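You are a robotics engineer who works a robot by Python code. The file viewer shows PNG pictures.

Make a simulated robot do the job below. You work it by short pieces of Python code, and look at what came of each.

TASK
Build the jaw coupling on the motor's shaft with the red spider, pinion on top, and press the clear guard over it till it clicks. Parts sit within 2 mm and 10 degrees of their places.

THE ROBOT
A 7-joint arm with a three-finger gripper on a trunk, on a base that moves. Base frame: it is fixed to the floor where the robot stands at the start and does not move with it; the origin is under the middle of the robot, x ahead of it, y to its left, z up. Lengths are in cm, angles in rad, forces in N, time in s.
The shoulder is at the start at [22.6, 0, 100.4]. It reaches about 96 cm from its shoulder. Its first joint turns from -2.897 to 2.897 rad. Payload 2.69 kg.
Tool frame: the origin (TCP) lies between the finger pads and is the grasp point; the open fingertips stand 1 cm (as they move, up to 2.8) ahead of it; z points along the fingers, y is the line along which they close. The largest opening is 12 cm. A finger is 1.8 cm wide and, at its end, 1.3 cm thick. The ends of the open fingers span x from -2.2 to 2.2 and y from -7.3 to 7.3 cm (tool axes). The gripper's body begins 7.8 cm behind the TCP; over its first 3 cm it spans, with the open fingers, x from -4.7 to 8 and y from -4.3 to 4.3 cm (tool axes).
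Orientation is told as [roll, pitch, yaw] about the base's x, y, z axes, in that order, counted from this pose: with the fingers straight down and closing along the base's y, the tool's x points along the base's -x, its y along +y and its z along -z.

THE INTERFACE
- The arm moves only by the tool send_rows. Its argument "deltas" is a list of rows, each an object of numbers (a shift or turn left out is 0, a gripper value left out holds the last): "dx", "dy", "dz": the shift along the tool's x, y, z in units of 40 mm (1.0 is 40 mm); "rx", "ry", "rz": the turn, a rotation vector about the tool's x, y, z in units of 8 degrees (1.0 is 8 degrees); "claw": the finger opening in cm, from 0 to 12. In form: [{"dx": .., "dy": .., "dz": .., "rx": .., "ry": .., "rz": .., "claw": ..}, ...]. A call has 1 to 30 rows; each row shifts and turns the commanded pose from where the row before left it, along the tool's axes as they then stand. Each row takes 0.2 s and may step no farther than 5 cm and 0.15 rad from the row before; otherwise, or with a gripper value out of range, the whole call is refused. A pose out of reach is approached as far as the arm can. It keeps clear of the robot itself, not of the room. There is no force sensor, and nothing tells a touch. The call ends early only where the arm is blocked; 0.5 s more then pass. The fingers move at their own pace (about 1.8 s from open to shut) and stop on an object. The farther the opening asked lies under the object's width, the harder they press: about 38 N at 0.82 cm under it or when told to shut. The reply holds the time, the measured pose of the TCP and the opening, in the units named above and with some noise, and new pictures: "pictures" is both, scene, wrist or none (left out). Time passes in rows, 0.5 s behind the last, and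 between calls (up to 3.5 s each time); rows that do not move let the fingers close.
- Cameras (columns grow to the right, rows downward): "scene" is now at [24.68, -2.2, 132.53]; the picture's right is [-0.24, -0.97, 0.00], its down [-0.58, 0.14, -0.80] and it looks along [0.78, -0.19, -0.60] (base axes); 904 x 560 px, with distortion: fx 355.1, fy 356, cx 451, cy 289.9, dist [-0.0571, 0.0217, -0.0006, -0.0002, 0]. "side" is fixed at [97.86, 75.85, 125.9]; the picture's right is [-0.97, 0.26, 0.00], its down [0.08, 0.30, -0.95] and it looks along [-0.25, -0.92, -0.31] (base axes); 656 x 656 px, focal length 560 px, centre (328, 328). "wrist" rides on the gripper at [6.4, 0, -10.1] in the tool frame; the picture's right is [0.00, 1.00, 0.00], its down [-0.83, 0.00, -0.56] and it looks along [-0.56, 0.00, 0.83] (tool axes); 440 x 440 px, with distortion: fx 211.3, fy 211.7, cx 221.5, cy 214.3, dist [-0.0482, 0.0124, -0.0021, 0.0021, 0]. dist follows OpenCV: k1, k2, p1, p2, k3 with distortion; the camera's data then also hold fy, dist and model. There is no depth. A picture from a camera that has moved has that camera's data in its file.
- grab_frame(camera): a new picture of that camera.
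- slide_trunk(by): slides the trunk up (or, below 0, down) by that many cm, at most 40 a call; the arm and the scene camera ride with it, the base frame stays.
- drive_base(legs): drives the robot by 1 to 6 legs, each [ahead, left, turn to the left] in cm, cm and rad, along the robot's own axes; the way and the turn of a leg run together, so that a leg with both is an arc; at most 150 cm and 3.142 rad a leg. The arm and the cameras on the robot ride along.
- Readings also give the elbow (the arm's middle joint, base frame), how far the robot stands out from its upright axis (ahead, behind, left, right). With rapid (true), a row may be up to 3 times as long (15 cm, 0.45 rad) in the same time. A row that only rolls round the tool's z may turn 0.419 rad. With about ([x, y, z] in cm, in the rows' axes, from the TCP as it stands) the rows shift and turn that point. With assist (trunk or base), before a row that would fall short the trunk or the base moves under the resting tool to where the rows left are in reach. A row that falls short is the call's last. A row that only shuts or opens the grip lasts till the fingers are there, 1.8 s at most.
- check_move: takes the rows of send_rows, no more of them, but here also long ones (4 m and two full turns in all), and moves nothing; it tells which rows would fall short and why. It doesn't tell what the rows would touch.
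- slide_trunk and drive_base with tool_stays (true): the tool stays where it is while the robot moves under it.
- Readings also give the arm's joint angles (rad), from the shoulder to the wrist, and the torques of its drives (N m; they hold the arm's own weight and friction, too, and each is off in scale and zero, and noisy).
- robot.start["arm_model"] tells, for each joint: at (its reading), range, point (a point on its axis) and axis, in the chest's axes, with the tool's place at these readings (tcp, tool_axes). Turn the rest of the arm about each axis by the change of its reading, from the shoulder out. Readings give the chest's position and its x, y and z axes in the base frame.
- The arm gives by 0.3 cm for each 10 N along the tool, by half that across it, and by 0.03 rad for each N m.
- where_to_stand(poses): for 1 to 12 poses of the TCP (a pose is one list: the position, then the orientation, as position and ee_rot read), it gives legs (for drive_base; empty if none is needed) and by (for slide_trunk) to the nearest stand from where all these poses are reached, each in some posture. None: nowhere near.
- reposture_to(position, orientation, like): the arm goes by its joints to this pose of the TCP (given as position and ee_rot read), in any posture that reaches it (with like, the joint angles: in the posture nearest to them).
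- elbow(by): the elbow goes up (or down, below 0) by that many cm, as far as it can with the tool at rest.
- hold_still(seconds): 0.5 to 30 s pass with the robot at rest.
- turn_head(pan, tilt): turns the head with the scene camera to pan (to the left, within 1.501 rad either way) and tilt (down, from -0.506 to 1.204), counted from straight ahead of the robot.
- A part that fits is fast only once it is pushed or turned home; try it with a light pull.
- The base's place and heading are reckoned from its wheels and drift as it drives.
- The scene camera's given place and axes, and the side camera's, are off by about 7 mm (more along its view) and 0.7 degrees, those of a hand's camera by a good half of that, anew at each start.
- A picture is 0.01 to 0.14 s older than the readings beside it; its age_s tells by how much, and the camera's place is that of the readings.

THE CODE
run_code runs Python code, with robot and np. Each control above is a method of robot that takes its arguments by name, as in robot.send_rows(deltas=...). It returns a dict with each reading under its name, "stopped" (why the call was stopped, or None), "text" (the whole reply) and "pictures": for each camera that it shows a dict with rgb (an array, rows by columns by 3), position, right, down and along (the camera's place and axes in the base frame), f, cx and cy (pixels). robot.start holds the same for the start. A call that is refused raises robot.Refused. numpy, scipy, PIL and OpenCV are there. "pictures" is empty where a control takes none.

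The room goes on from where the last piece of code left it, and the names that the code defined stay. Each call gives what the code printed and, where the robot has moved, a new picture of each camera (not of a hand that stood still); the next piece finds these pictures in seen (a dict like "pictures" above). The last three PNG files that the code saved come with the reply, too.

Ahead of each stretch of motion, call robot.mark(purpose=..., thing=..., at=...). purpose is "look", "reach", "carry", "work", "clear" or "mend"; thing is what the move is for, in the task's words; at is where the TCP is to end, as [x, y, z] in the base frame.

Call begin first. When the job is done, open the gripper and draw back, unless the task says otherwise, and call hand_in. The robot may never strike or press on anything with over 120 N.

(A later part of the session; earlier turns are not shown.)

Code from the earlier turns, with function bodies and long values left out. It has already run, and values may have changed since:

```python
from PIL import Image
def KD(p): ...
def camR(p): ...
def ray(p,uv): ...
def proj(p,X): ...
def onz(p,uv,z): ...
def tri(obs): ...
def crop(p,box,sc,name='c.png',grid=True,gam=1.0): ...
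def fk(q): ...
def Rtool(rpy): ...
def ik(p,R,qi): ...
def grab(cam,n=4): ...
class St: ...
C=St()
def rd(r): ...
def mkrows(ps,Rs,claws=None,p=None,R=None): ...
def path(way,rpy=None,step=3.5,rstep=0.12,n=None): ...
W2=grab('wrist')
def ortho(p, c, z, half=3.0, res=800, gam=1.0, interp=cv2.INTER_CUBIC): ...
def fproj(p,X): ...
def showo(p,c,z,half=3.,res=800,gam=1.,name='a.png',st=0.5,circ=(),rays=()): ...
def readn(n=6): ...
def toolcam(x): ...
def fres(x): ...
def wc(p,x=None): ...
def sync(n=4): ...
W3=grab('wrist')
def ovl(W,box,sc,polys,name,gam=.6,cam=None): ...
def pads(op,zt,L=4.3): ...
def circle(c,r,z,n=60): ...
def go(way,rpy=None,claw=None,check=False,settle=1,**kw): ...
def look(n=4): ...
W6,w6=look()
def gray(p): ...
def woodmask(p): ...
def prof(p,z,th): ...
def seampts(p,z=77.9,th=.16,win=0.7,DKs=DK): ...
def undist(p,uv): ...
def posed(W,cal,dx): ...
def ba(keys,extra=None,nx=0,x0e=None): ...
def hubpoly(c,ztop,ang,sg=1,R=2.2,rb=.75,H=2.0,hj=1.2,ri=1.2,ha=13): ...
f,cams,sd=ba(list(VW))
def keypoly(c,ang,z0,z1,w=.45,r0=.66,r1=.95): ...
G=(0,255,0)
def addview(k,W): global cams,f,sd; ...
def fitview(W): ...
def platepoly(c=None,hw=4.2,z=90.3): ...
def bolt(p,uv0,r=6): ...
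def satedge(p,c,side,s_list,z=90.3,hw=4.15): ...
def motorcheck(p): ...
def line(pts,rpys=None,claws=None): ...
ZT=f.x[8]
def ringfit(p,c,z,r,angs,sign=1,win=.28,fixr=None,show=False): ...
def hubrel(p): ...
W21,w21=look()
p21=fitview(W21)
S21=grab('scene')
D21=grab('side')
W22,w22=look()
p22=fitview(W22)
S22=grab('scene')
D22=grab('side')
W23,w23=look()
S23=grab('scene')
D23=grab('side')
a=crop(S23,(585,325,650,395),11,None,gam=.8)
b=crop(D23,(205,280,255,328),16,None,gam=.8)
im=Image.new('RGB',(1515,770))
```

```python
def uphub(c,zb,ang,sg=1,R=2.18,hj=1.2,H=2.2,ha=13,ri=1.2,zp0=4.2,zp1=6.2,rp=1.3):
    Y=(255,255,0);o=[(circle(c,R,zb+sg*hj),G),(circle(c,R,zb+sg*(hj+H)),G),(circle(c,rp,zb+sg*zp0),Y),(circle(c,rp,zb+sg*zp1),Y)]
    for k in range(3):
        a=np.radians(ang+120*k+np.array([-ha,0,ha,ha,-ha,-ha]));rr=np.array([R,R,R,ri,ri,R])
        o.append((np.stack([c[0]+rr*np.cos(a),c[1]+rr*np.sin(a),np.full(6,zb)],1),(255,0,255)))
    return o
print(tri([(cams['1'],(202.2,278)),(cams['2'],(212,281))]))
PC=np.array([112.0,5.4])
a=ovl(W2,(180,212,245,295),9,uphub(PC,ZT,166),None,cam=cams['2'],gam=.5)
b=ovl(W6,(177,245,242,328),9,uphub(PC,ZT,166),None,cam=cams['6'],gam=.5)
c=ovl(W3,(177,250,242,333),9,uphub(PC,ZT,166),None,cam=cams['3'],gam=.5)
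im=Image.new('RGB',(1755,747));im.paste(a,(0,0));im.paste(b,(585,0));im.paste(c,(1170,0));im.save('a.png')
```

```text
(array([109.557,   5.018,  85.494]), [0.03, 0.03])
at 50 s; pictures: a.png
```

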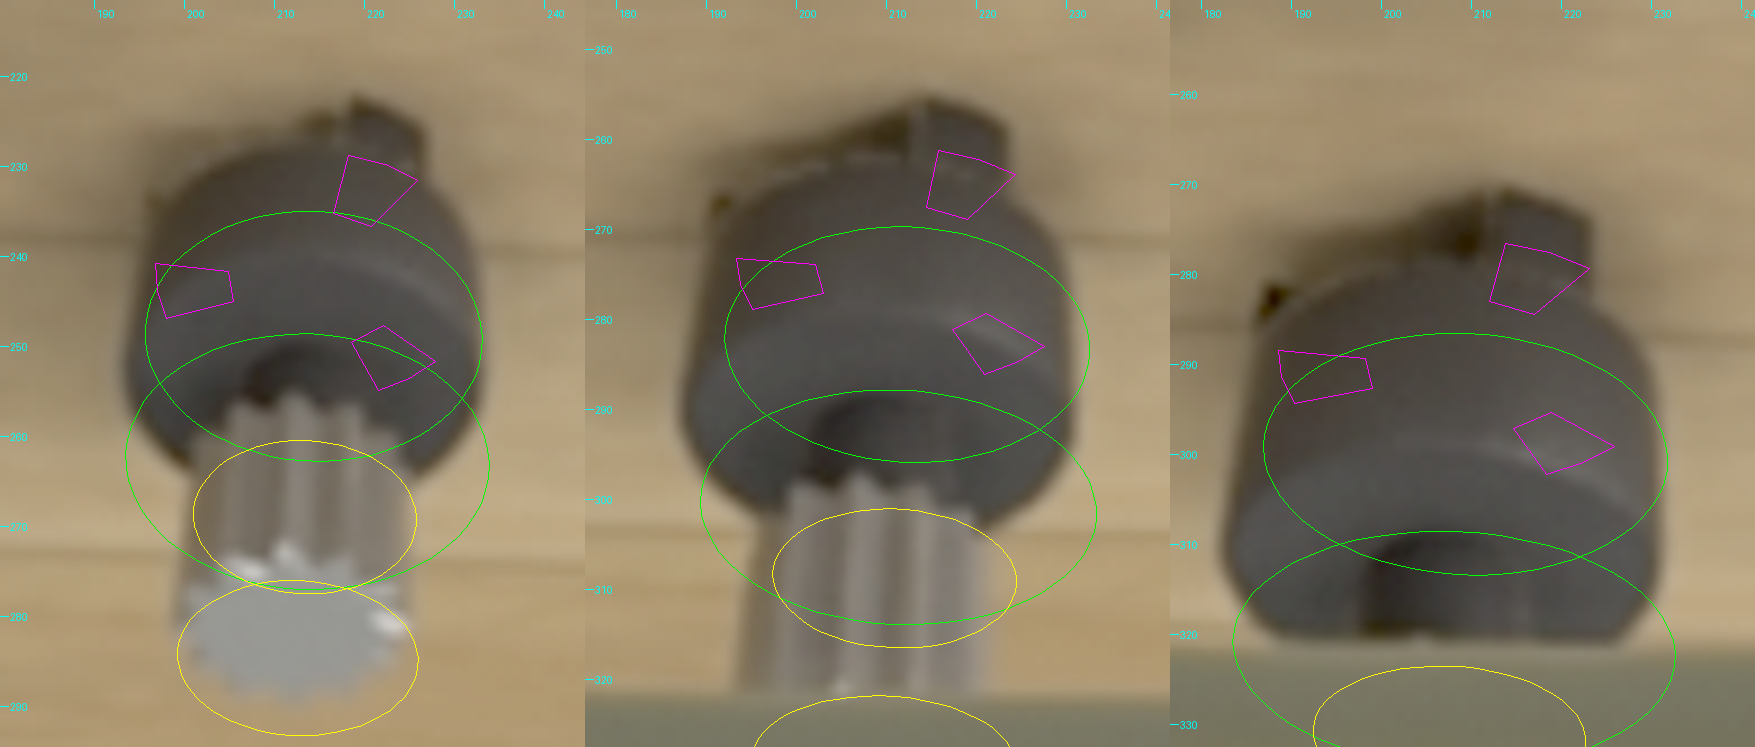

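```python
for k,uvs in (('2',[(218.3,222),(226.8,226),(196,232.5)]),('6',[(213.7,255),(223.5,259),(190.7,265.8)]),('3',[(212.5,270),(223,273.5),(187.3,281)])):
    P=np.array([onz(cams[k],x,ZT) for x in uvs]);print(k,P[:,:2].ravel(),np.linalg.norm(P[0]-P[1]))
PC=np.array([111.05,5.13])
kw=dict(H=2.0,zp0=4.5,zp1=6.6,rp=1.25,hj=1.2)
a=ovl(W2,(180,212,245,295),9,uphub(PC,ZT,164,**kw),None,cam=cams['2'],gam=.5)
b=ovl(W6,(177,245,242,328),9,uphub(PC,ZT,164,**kw),None,cam=cams['6'],gam=.5)
c=ovl(W3,(177,250,242,333),9,uphub(PC,ZT,164,**kw),None,cam=cams['3'],gam=.5)
im=Image.new('RGB',(1755,747));im.paste(a,(0,0));im.paste(b,(585,0));im.paste(c,(1170,0));im.save('a.png')
Dx=dict(D23);Dx['cx']=328-8.6;Dx['cy']=328+1.3
ovl(D23,(62,465,122,535),13,uphub(PC,ZT,164,**kw),'b.png',cam=Dx,gam=.5)
```

```text
2 [108.881   5.277 109.246   6.331 110.871   2.98 ] 1.1157121350012262
6 [108.943   5.096 109.349   6.19  110.972   2.844] 1.167062729907135
3 [108.941   5.175 109.229   6.228 110.987   2.996] 1.090833922991019
at 50 s; pictures: a.png, b.png
```

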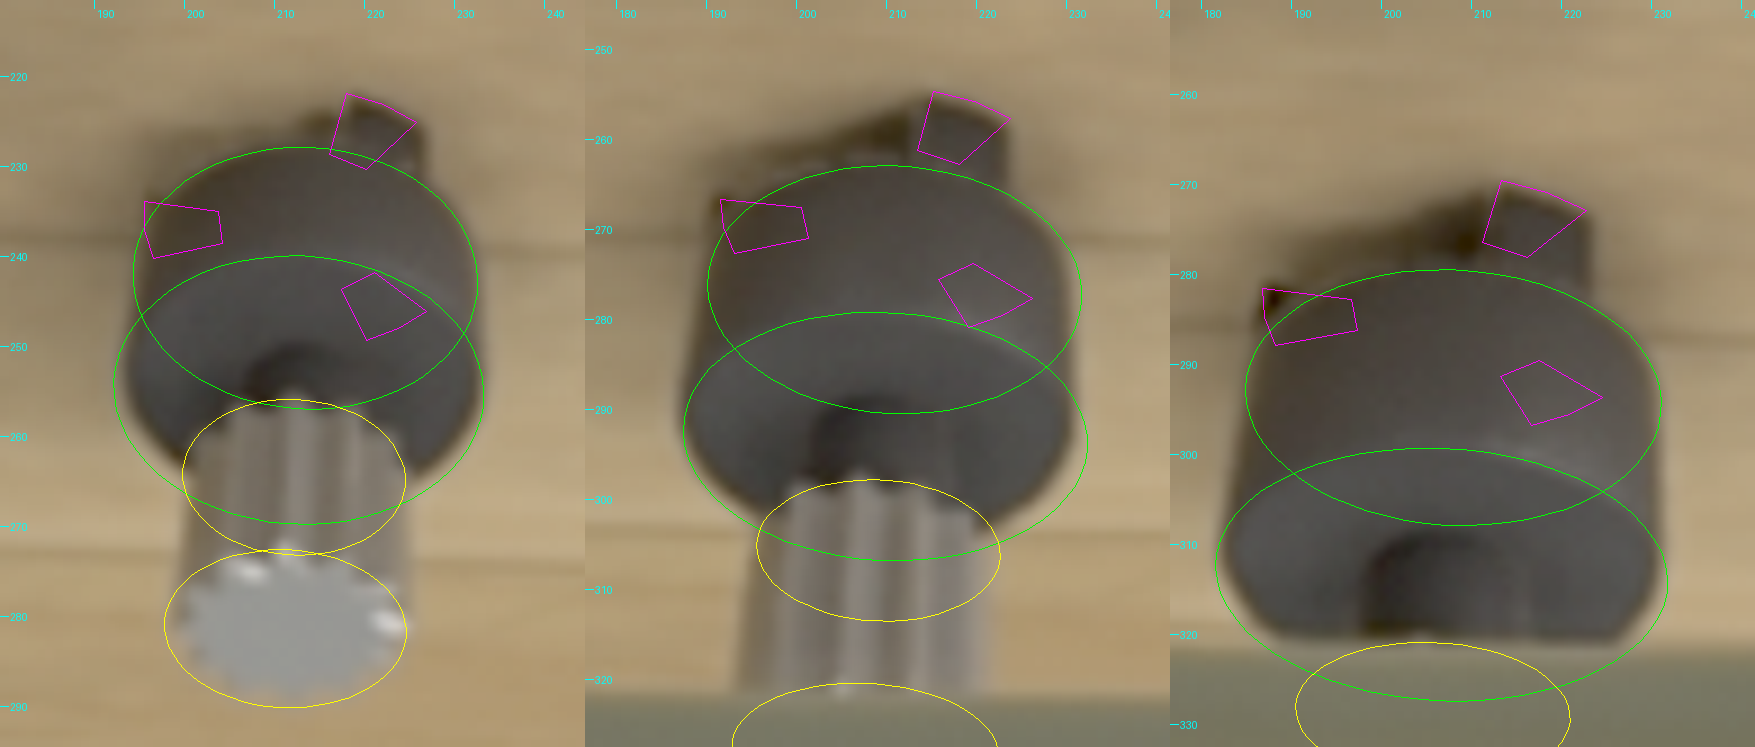

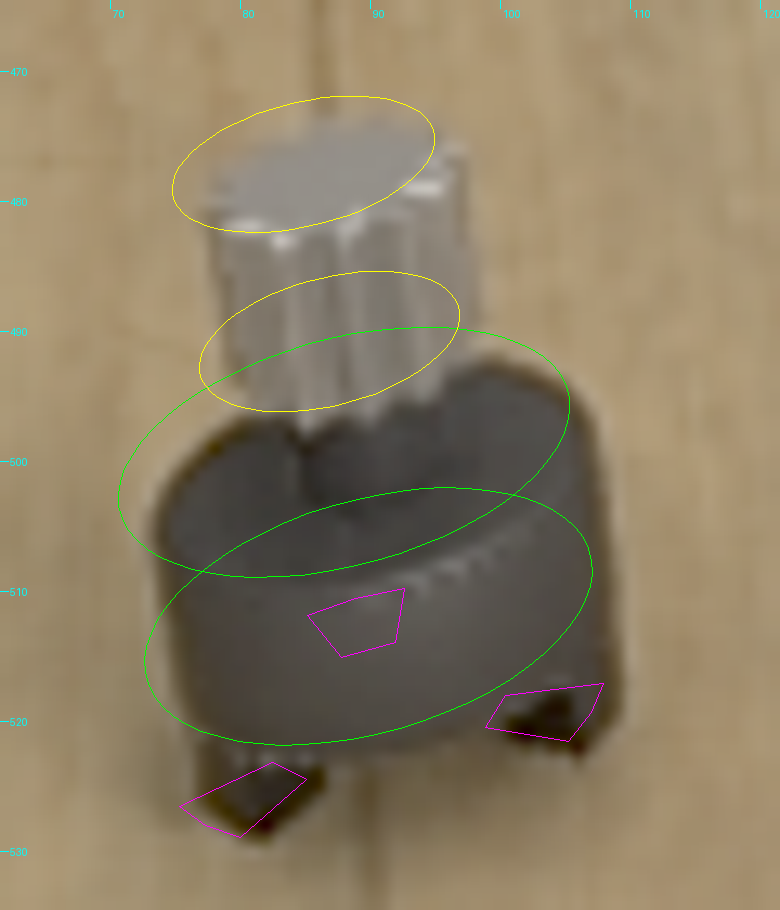

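```python
robot.mark(purpose="reach",thing="pinion hub",at=[111.05,5.13,84.5])
way=[(86.73,-46.77,103),(100,-20,101),(111.0,4.85,96),(111.0,4.85,84.6)]
go(way,[0,0,np.radians(-16)],check=True)
r=go(way,[0,0,np.radians(-16)],claw=5.8)
W24,w24=look();p24=fitview(W24);S24=grab('scene');D24=grab('side')
a=ovl(W24,(175,130,275,250),7.5,uphub(PC,ZT,164,**kw),None,cam=p24,gam=.5);b=crop(W24,(175,130,275,250),7.5,None,gam=.5)
im=Image.new('RGB',(1500,900));im.paste(a,(0,0));im.paste(b,(750,0));im.save('a.png')
```

```text
26 every row is in reach
t 55.9 pos [111.06, 5.06, 84.34] rot [-0.003, -0.002, -0.277] open 5.79 stopped None 
 q [0.377, 1.772, -1.655, 1.185, 1.787, -1.571, 1.258] tau [0.66, 23.17, 9.96, -1.29, 0.1, 0.13, 0.11] elbow [88.5, -23.04, 107.24] chest [43.07, -21.42, 100.46]
 cmd [111.     4.85  84.6 ] err [ 0.06  0.21 -0.26]
 cam-derived [111.052   5.164  84.428] [-0.001  0.    -0.27 ] off [ 0.052  0.314 -0.172]
 fitted [111.056   5.165  84.484] [-0.001 -0.    -0.27 ] 45 [ 0.004  0.001  0.056 -0.001 -0.    -0.   ]
at 56 s; pictures: scene, wrist, side, a.png
```

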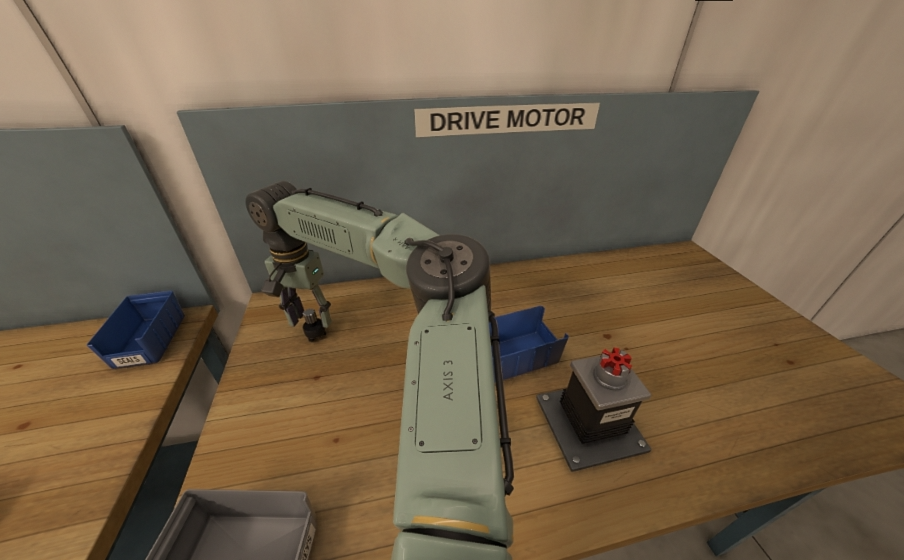

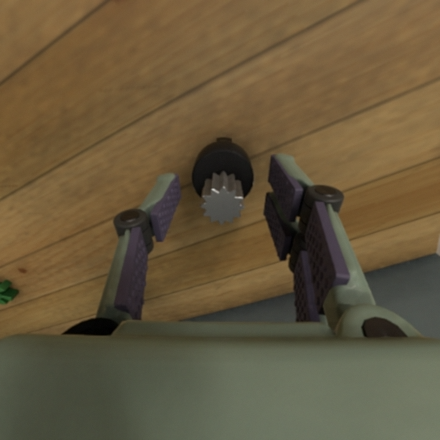

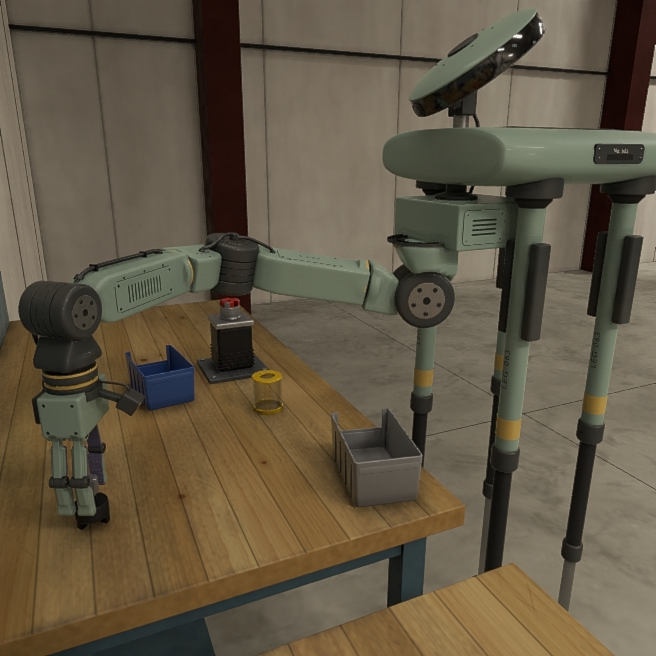

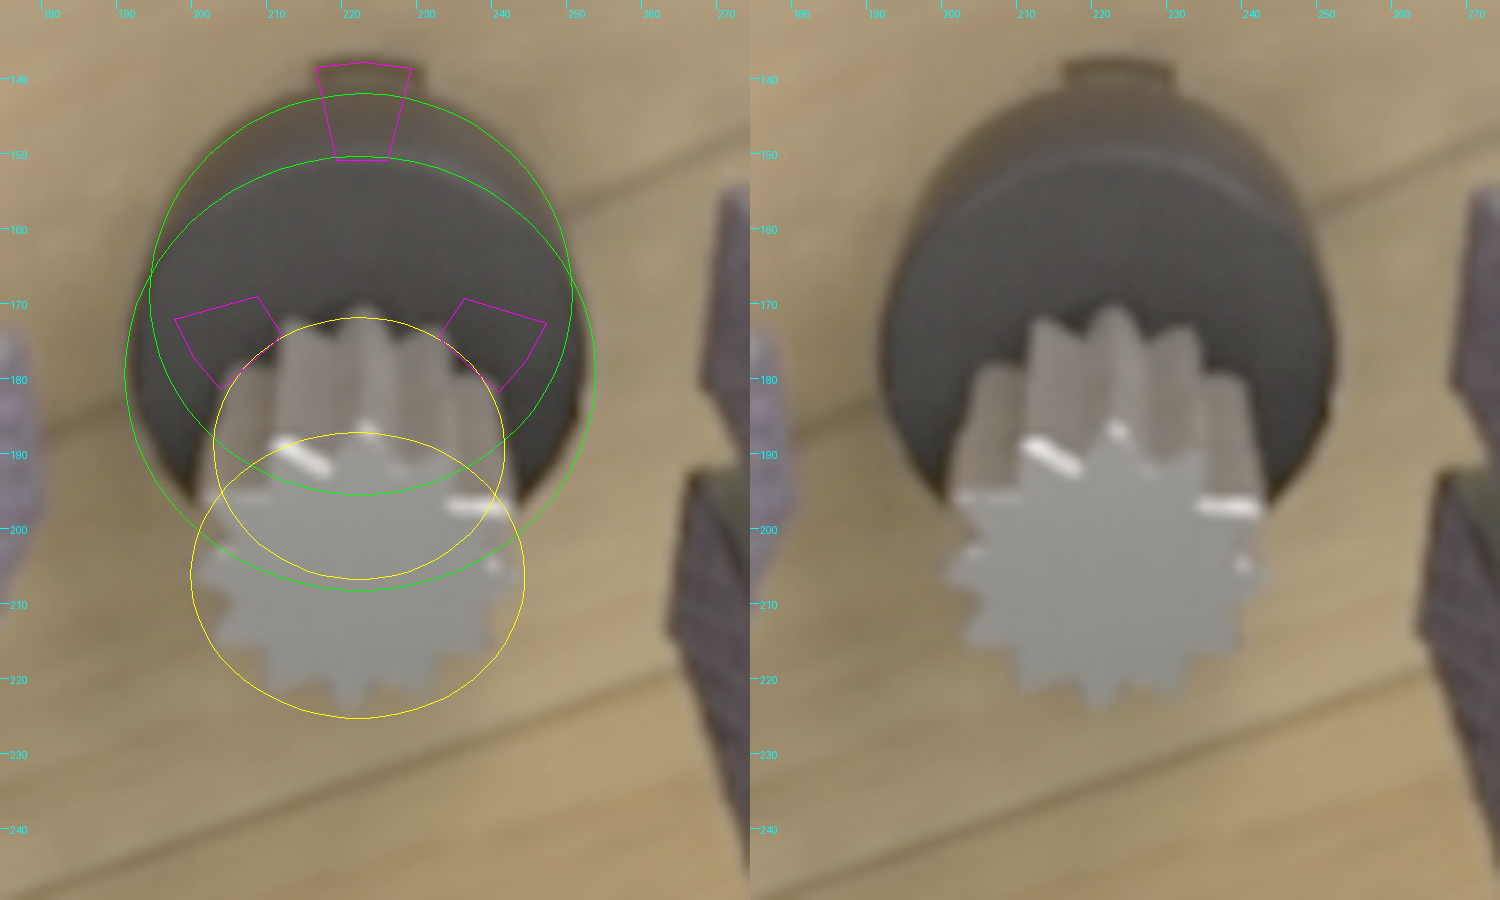

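```python
robot.mark(purpose="reach",thing="pinion hub",at=[111.0,5.15,82.0])
r=go([C.p+[-.06,0,-2.42]],n=3,settle=0)
r=robot.send_rows(deltas=[dict(claw=0),{}]);rd(r)
W25,w25=look();p25=fitview(W25)
robot.mark(purpose="carry",thing="pinion hub onto the spider",at=[111.0,5.15,85])
r=go([C.p+[0,0,3]],n=4,settle=0)
W26,w26=look()
a=crop(W25,(170,135,280,260),7,None,gam=.55);b=crop(W26,(170,135,280,260),7,None,gam=.55)
im=Image.new('RGB',(1540,875));im.paste(a,(0,0));im.paste(b,(770,0));im.save('c.png')
```

```text
t 56.9 pos [110.96, 5.12, 82.09] rot [-0.001, 0.0, -0.277] open 5.79 stopped None 
 q [0.38, 1.742, -1.682, 1.203, 1.77, -1.531, 1.269] tau [0.5, 22.61, 10.37, -1.17, -0.03, 0.09, 0.07] elbow [88.54, -23.22, 106.38] chest [43.11, -21.52, 100.57]
 cmd [110.94   4.85  82.18] err [ 0.02  0.27 -0.09]
t 58.0 pos [110.96, 5.09, 82.11] rot [-0.003, 0.0, -0.277] open 4.33 stopped None 
 q [0.38, 1.742, -1.682, 1.203, 1.77, -1.531, 1.269] tau [-0.18, 22.67, 9.93, -1.75, 0.05, 0.07, 0.04] elbow [88.54, -23.22, 106.38] chest [43.1, -21.52, 100.57]
 cam-derived [111.005   5.183  81.952] [ 0.     0.001 -0.271] off [ 0.065  0.333 -0.228]
 fitted [110.972   5.178  82.11 ] [-0.001  0.    -0.271] 39 [-0.032 -0.005  0.158 -0.001 -0.001 -0.001]
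t 59.2 pos [111.07, 5.05, 84.97] rot [-0.003, -0.002, -0.277] open 4.33 stopped None 
 q [0.379, 1.78, -1.658, 1.187, 1.796, -1.571, 1.258] tau [-0.28, 24.67, 11.42, -2.32, 0.12, -0.01, 0.01] elbow [88.02, -22.74, 107.86] chest [43.06, -21.31, 100.67]
 cmd [110.94   4.85  85.18] err [ 0.13  0.2  -0.21]
 cam-derived [111.11    5.133  85.167] [-0.002 -0.001 -0.271] off [ 0.17   0.283 -0.013]
at 59 s; pictures: scene, wrist, side, c.png
```

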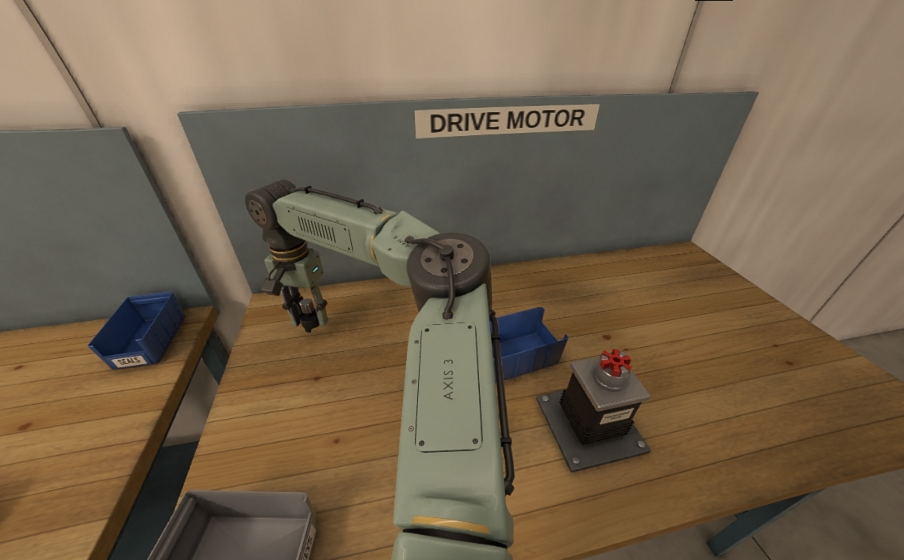

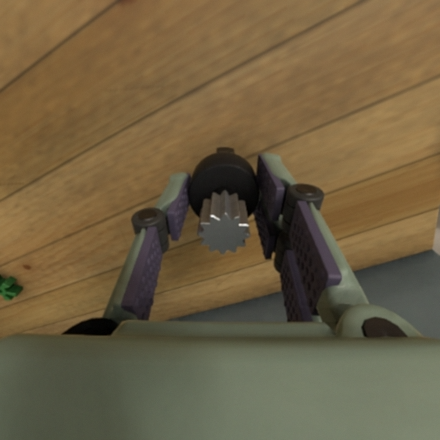

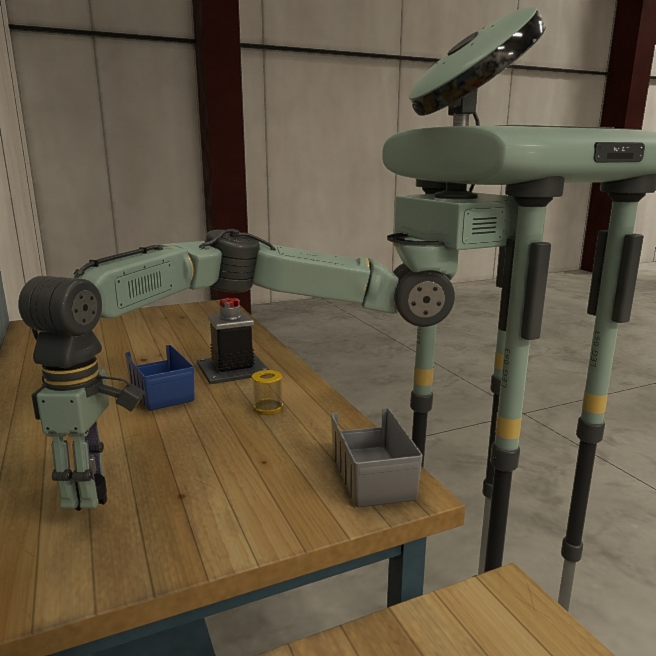

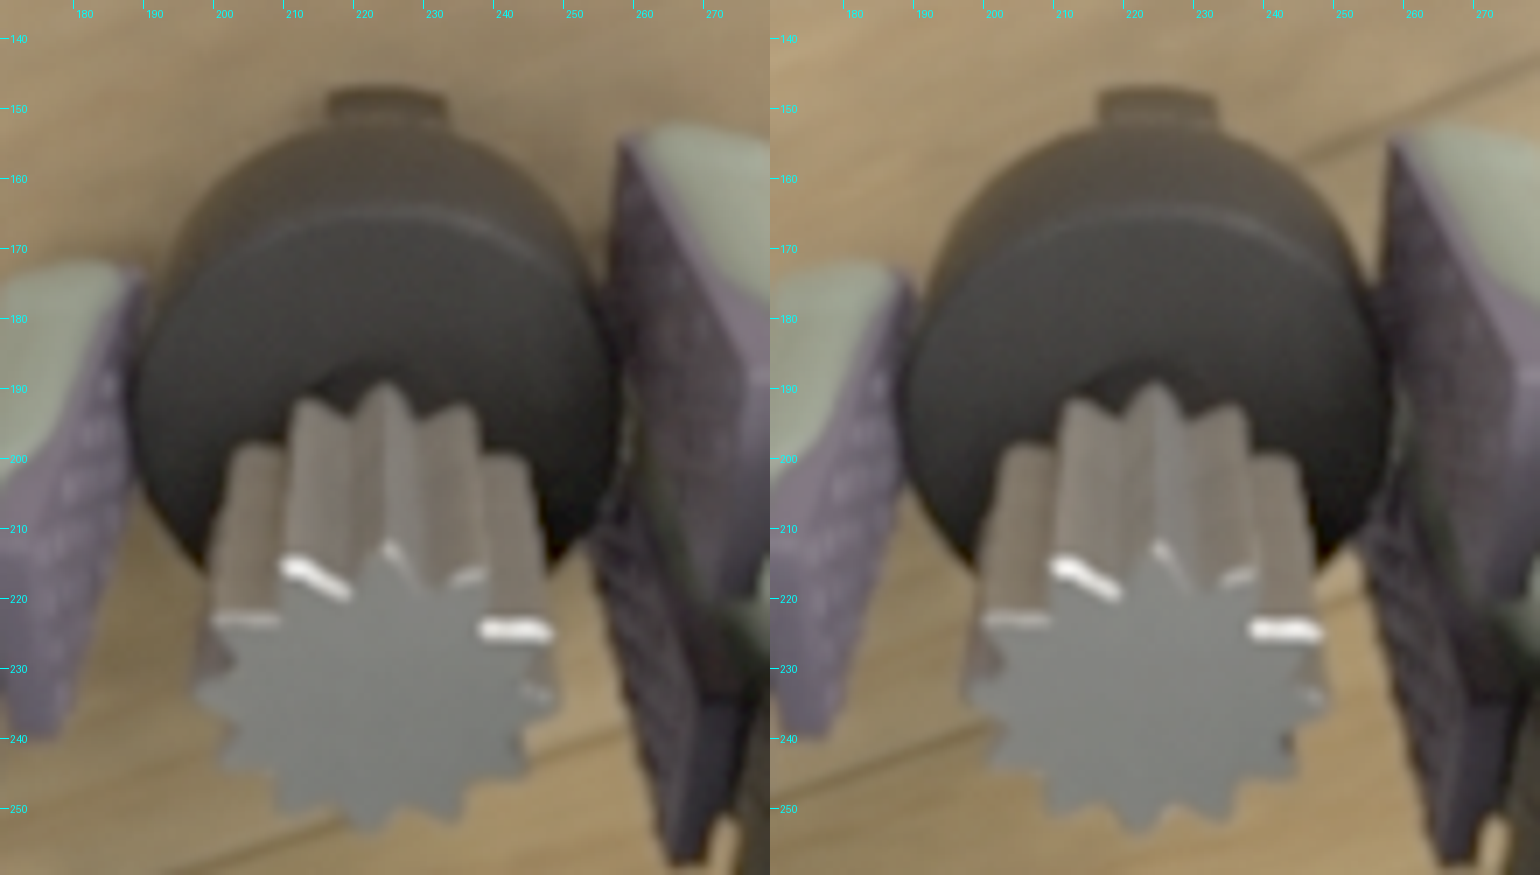

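```python
AXIS=np.array([86.68,-46.58])
robot.mark(purpose="carry",thing="pinion hub onto the spider",at=[86.68,-46.58,99.3])
way=[(110.94,4.85,93),(104,-12,103),(88,-44,104),(86.58,-46.83,101.5),(86.58,-46.83,99.45)]
yaw=np.radians(-48.8)-0.002
go(way,[0,0,yaw],check=True,step=3.3,settle=2)
r=go(way,[0,0,yaw],step=3.3,settle=2)
W27,w27=look();p27=fitview(W27);S27=grab('scene');D27=grab('side');x=hubrel(p27)
crop(W27,(165,110,285,260),7,'a.png',gam=.6)
a=crop(S27,(585,310,650,395),9,None,gam=.7);b=crop(D27,(205,270,255,328),13.2,None,gam=.7)
im=Image.new('RGB',(1245,766));im.paste(a,(0,0));im.paste(b,(585,0));im.save('b.png')
```

```text
28 every row is in reach
t 64.9 pos [86.79, -46.85, 99.4] rot [0.0, 0.0, -0.851] open 4.33 stopped None 
 q [1.862, 1.901, -1.211, 1.85, 2.0, -1.805, 1.136] tau [0.06, 15.95, 11.54, -3.61, 0.07, -0.06, 0.03] elbow [52.73, -53.48, 113.23] chest [43.0, -21.42, 100.33]
 cmd [ 86.58 -46.83  99.45] err [ 0.21 -0.02 -0.05]
 cam-derived [ 86.797 -46.698  99.441] [ 0.001  0.003 -0.846] off [ 0.217  0.132 -0.009]
 fitted [ 86.812 -46.695  99.37 ] [ 0.001  0.003 -0.846] 87 [ 0.015  0.002 -0.072 -0.001  0.    -0.   ]
boss [ 86.736 -46.645   2.3  ] 27 0.012 rel [-0.076  0.05 ]
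hub [ 86.752 -46.517   2.15 ] 16 0.013 rel [-0.06   0.178]
at 65 s; pictures: scene, wrist, side, a.png, b.png
```

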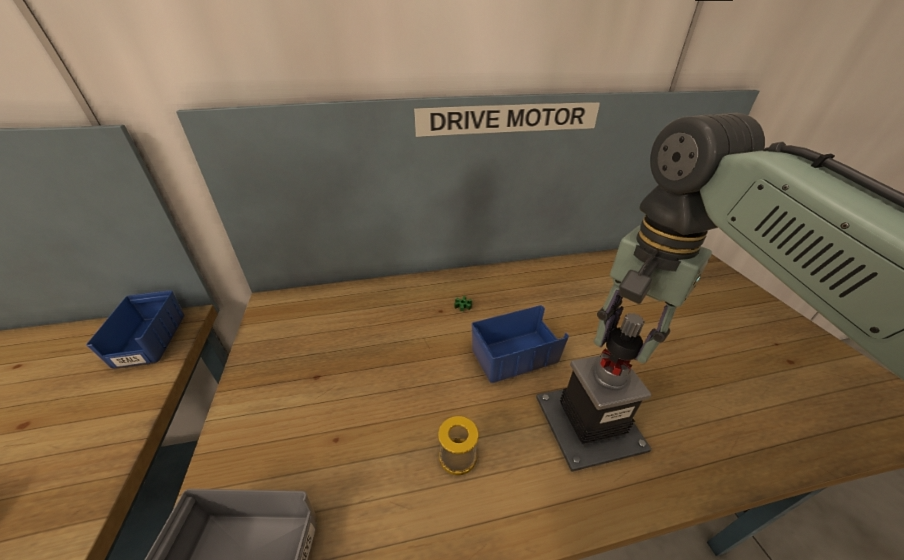

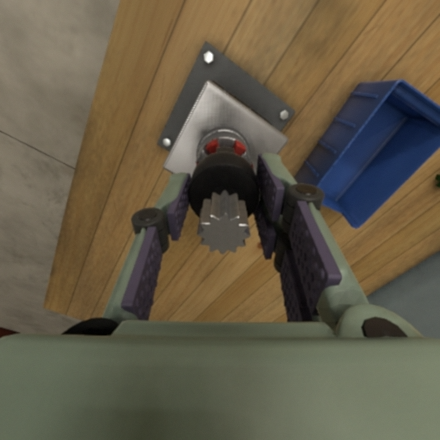

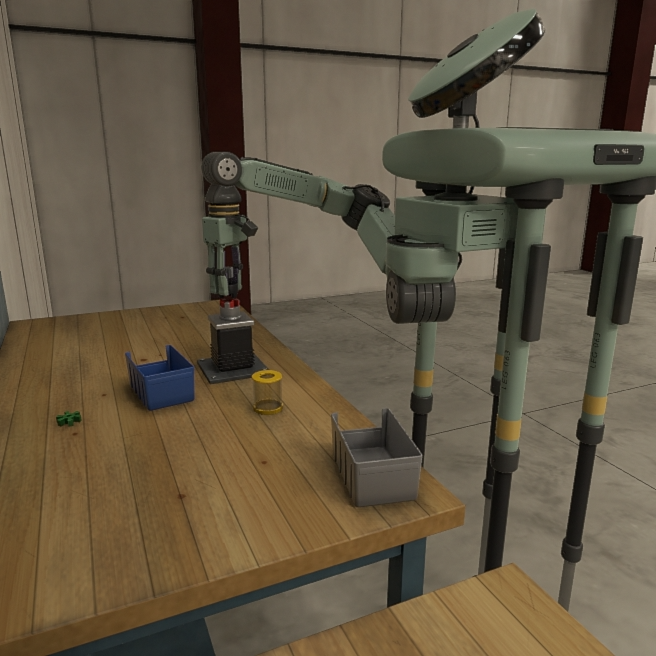

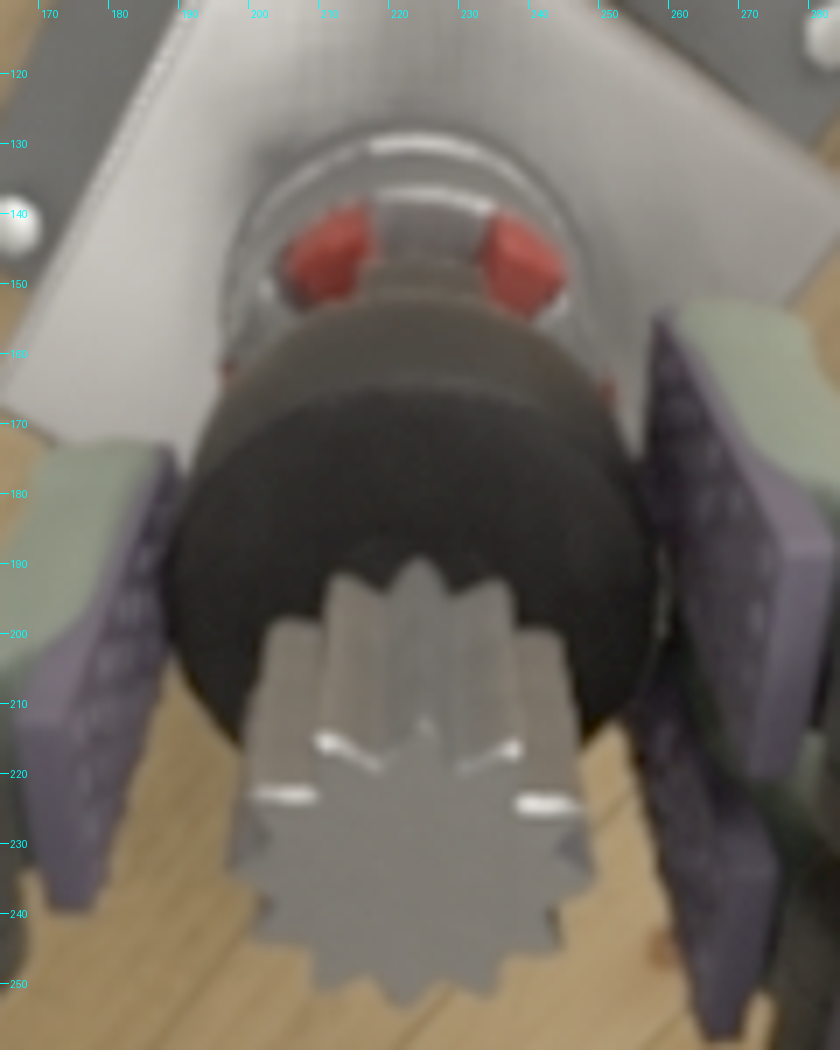

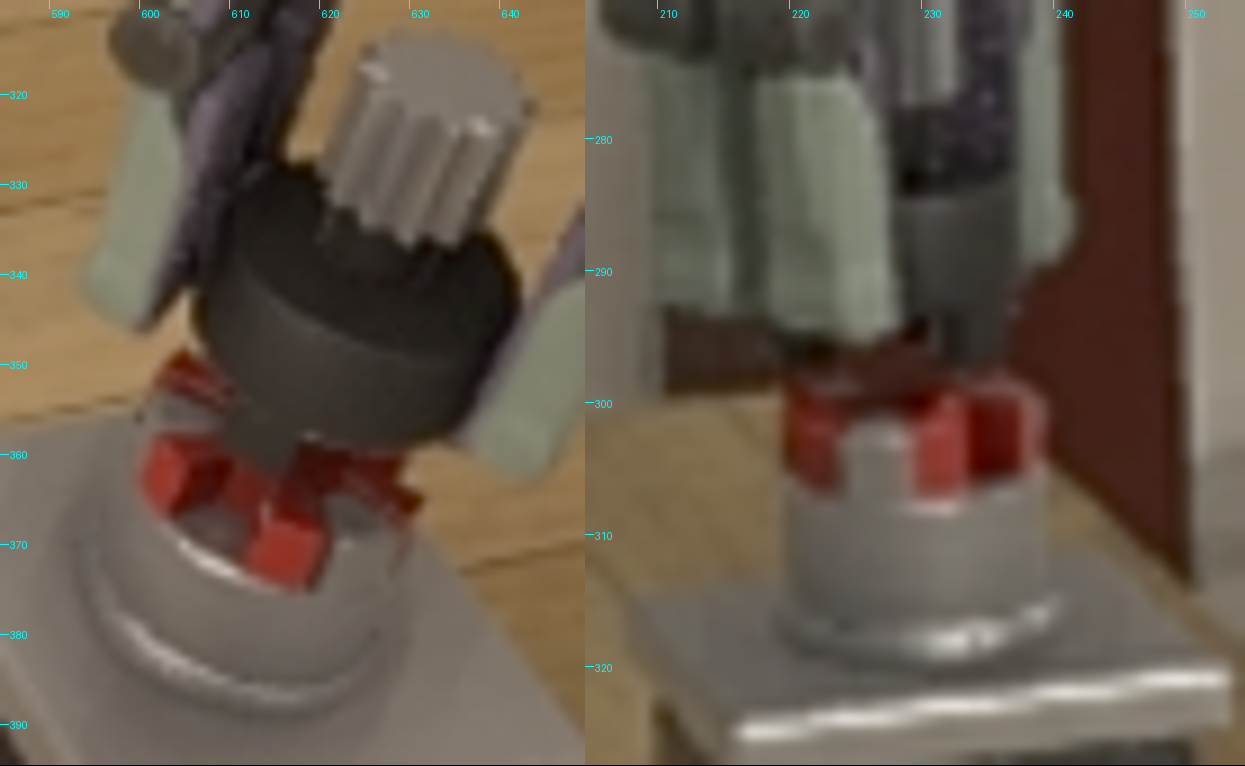

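```python
robot.mark(purpose="work",thing="mesh the pinion hub's jaws with the spider",at=[86.72,-46.57,97.4])
b=C.p+[-.07,.11,0]
r=line([b+[0,0,-z] for z in(.15,.35,.55,.8,1.05,1.3,1.3)])
W28,w28=look();p28=fitview(W28);S28=grab('scene');D28=grab('side');x=hubrel(p28)
crop(W28,(165,110,285,260),7,'a.png',gam=.6)
a=crop(S28,(585,310,650,395),9,None,gam=.7);b=crop(D28,(205,270,255,328),13.2,None,gam=.7)
im=Image.new('RGB',(1245,766));im.paste(a,(0,0));im.paste(b,(585,0));im.save('b.png')
```

```text
t 66.7 pos [86.63, -46.57, 98.0] rot [0.0, 0.0, -0.851] open 4.33 stopped None 
 q [1.866, 1.881, -1.223, 1.876, 1.981, -1.789, 1.147] tau [-0.04, 16.18, 10.89, -3.74, 0.1, -0.05, 0.08] elbow [52.49, -53.45, 112.45] chest [43.0, -21.42, 100.32]
 cmd [ 86.51 -46.72  98.15] err [ 0.12  0.15 -0.15]
 cam-derived [ 86.796 -46.5    98.089] [ 0.     0.003 -0.848] off [ 0.286  0.22  -0.061]
 fitted [ 86.731 -46.511  98.088] [ 0.001  0.002 -0.846] 70 [-0.065 -0.01  -0.     0.    -0.001  0.001]
boss [ 86.738 -46.578   2.3  ] 29 0.012 rel [ 0.006 -0.067]
hub [ 86.791 -46.44    2.15 ] 17 0.011 rel [0.06  0.071]
at 67 s; pictures: scene, wrist, side, a.png, b.png
```

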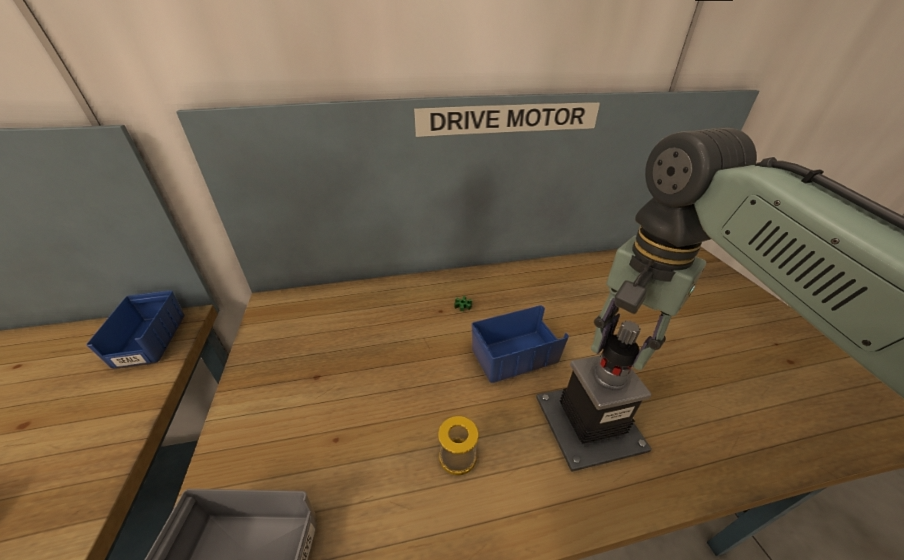

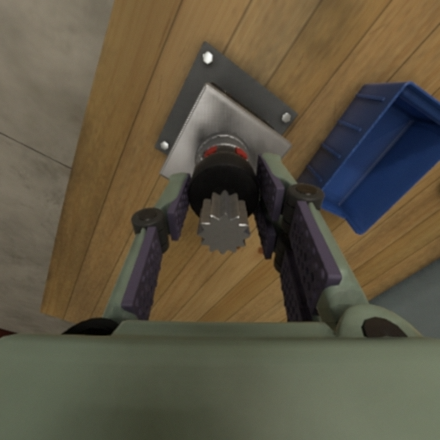

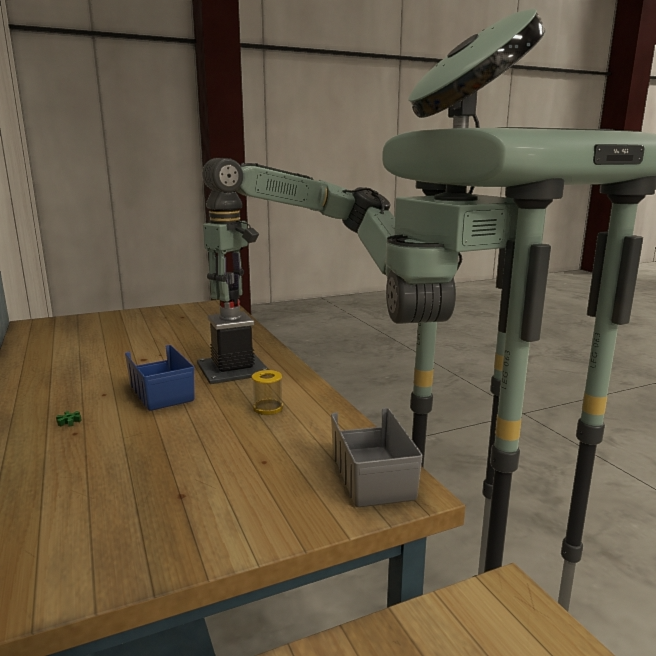

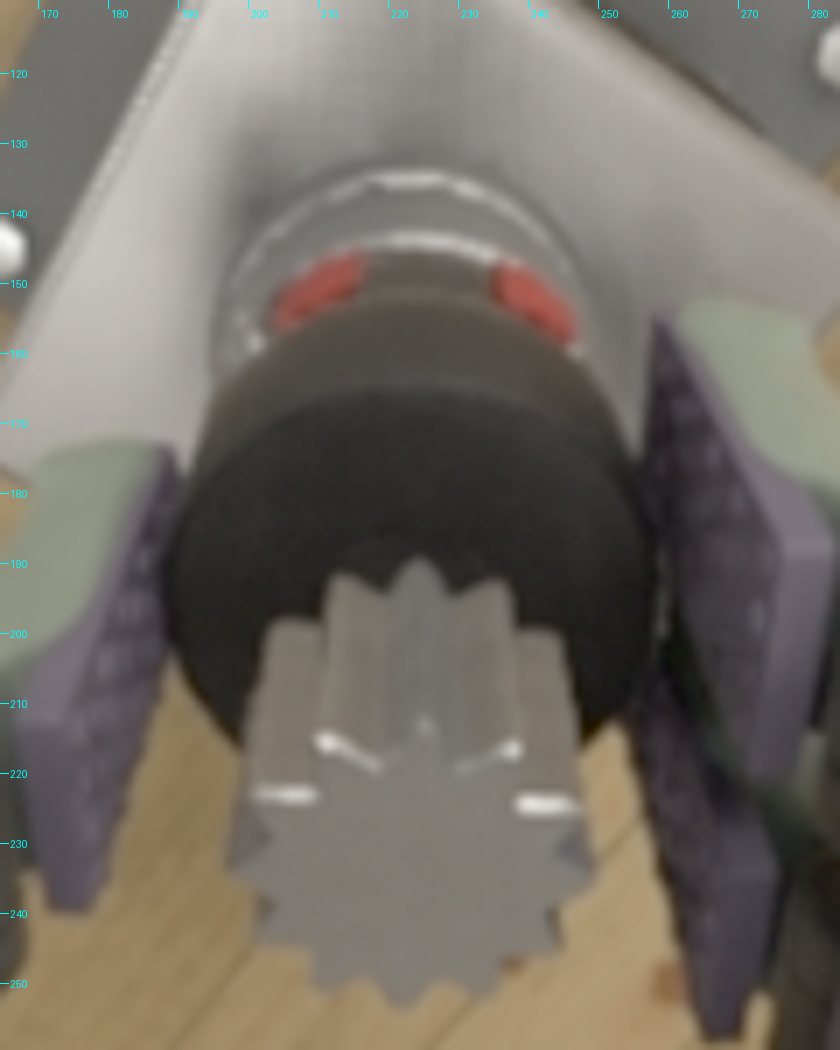

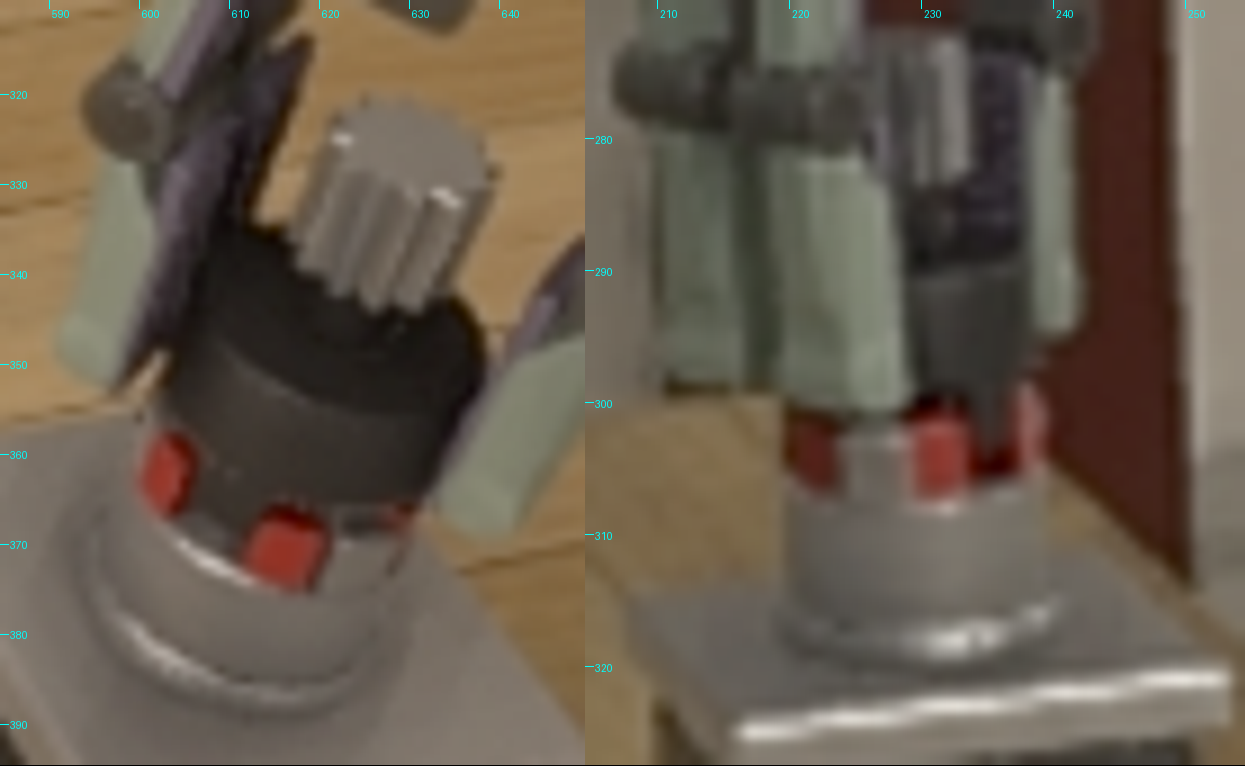

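```python
b=C.p.copy()
r=line([b+[0,0,-z] for z in(.25,.5,.75,1.0,1.1)])
W29,w29=look();p29=fitview(W29);S29=grab('scene');D29=grab('side');x=hubrel(p29)
crop(W29,(165,110,285,260),7,'a.png',gam=.6)
a=crop(S29,(585,310,650,395),9,None,gam=.7);b=crop(D29,(205,270,255,328),13.2,None,gam=.7)
im=Image.new('RGB',(1245,766));im.paste(a,(0,0));im.paste(b,(585,0));im.save('b.png')
```

```text
t 67.8 pos [86.41, -46.6, 97.46] rot [-0.001, -0.002, -0.852] open 4.33 stopped None 
 q [1.868, 1.871, -1.232, 1.89, 1.969, -1.78, 1.152] tau [-0.79, 12.46, 7.36, -1.25, 0.52, 0.21, 0.11] elbow [52.38, -53.8, 112.33] chest [42.95, -21.42, 100.36]
 cmd [ 86.51 -46.72  97.05] err [-0.1   0.12  0.41]
 cam-derived [ 86.659 -46.632  97.413] [ 0.    -0.002 -0.848] off [0.149 0.088 0.363]
 fitted [ 86.71  -46.624  97.412] [ 0.001 -0.002 -0.848] 38 [ 0.051  0.008 -0.     0.    -0.001  0.   ]
boss [ 86.707 -46.71    2.3  ] 29 0.013 rel [-0.004 -0.085]
hub [ 86.697 -46.581   2.15 ] 17 0.008 rel [-0.014  0.044]
at 68 s; pictures: scene, wrist, side, a.png, b.png
```

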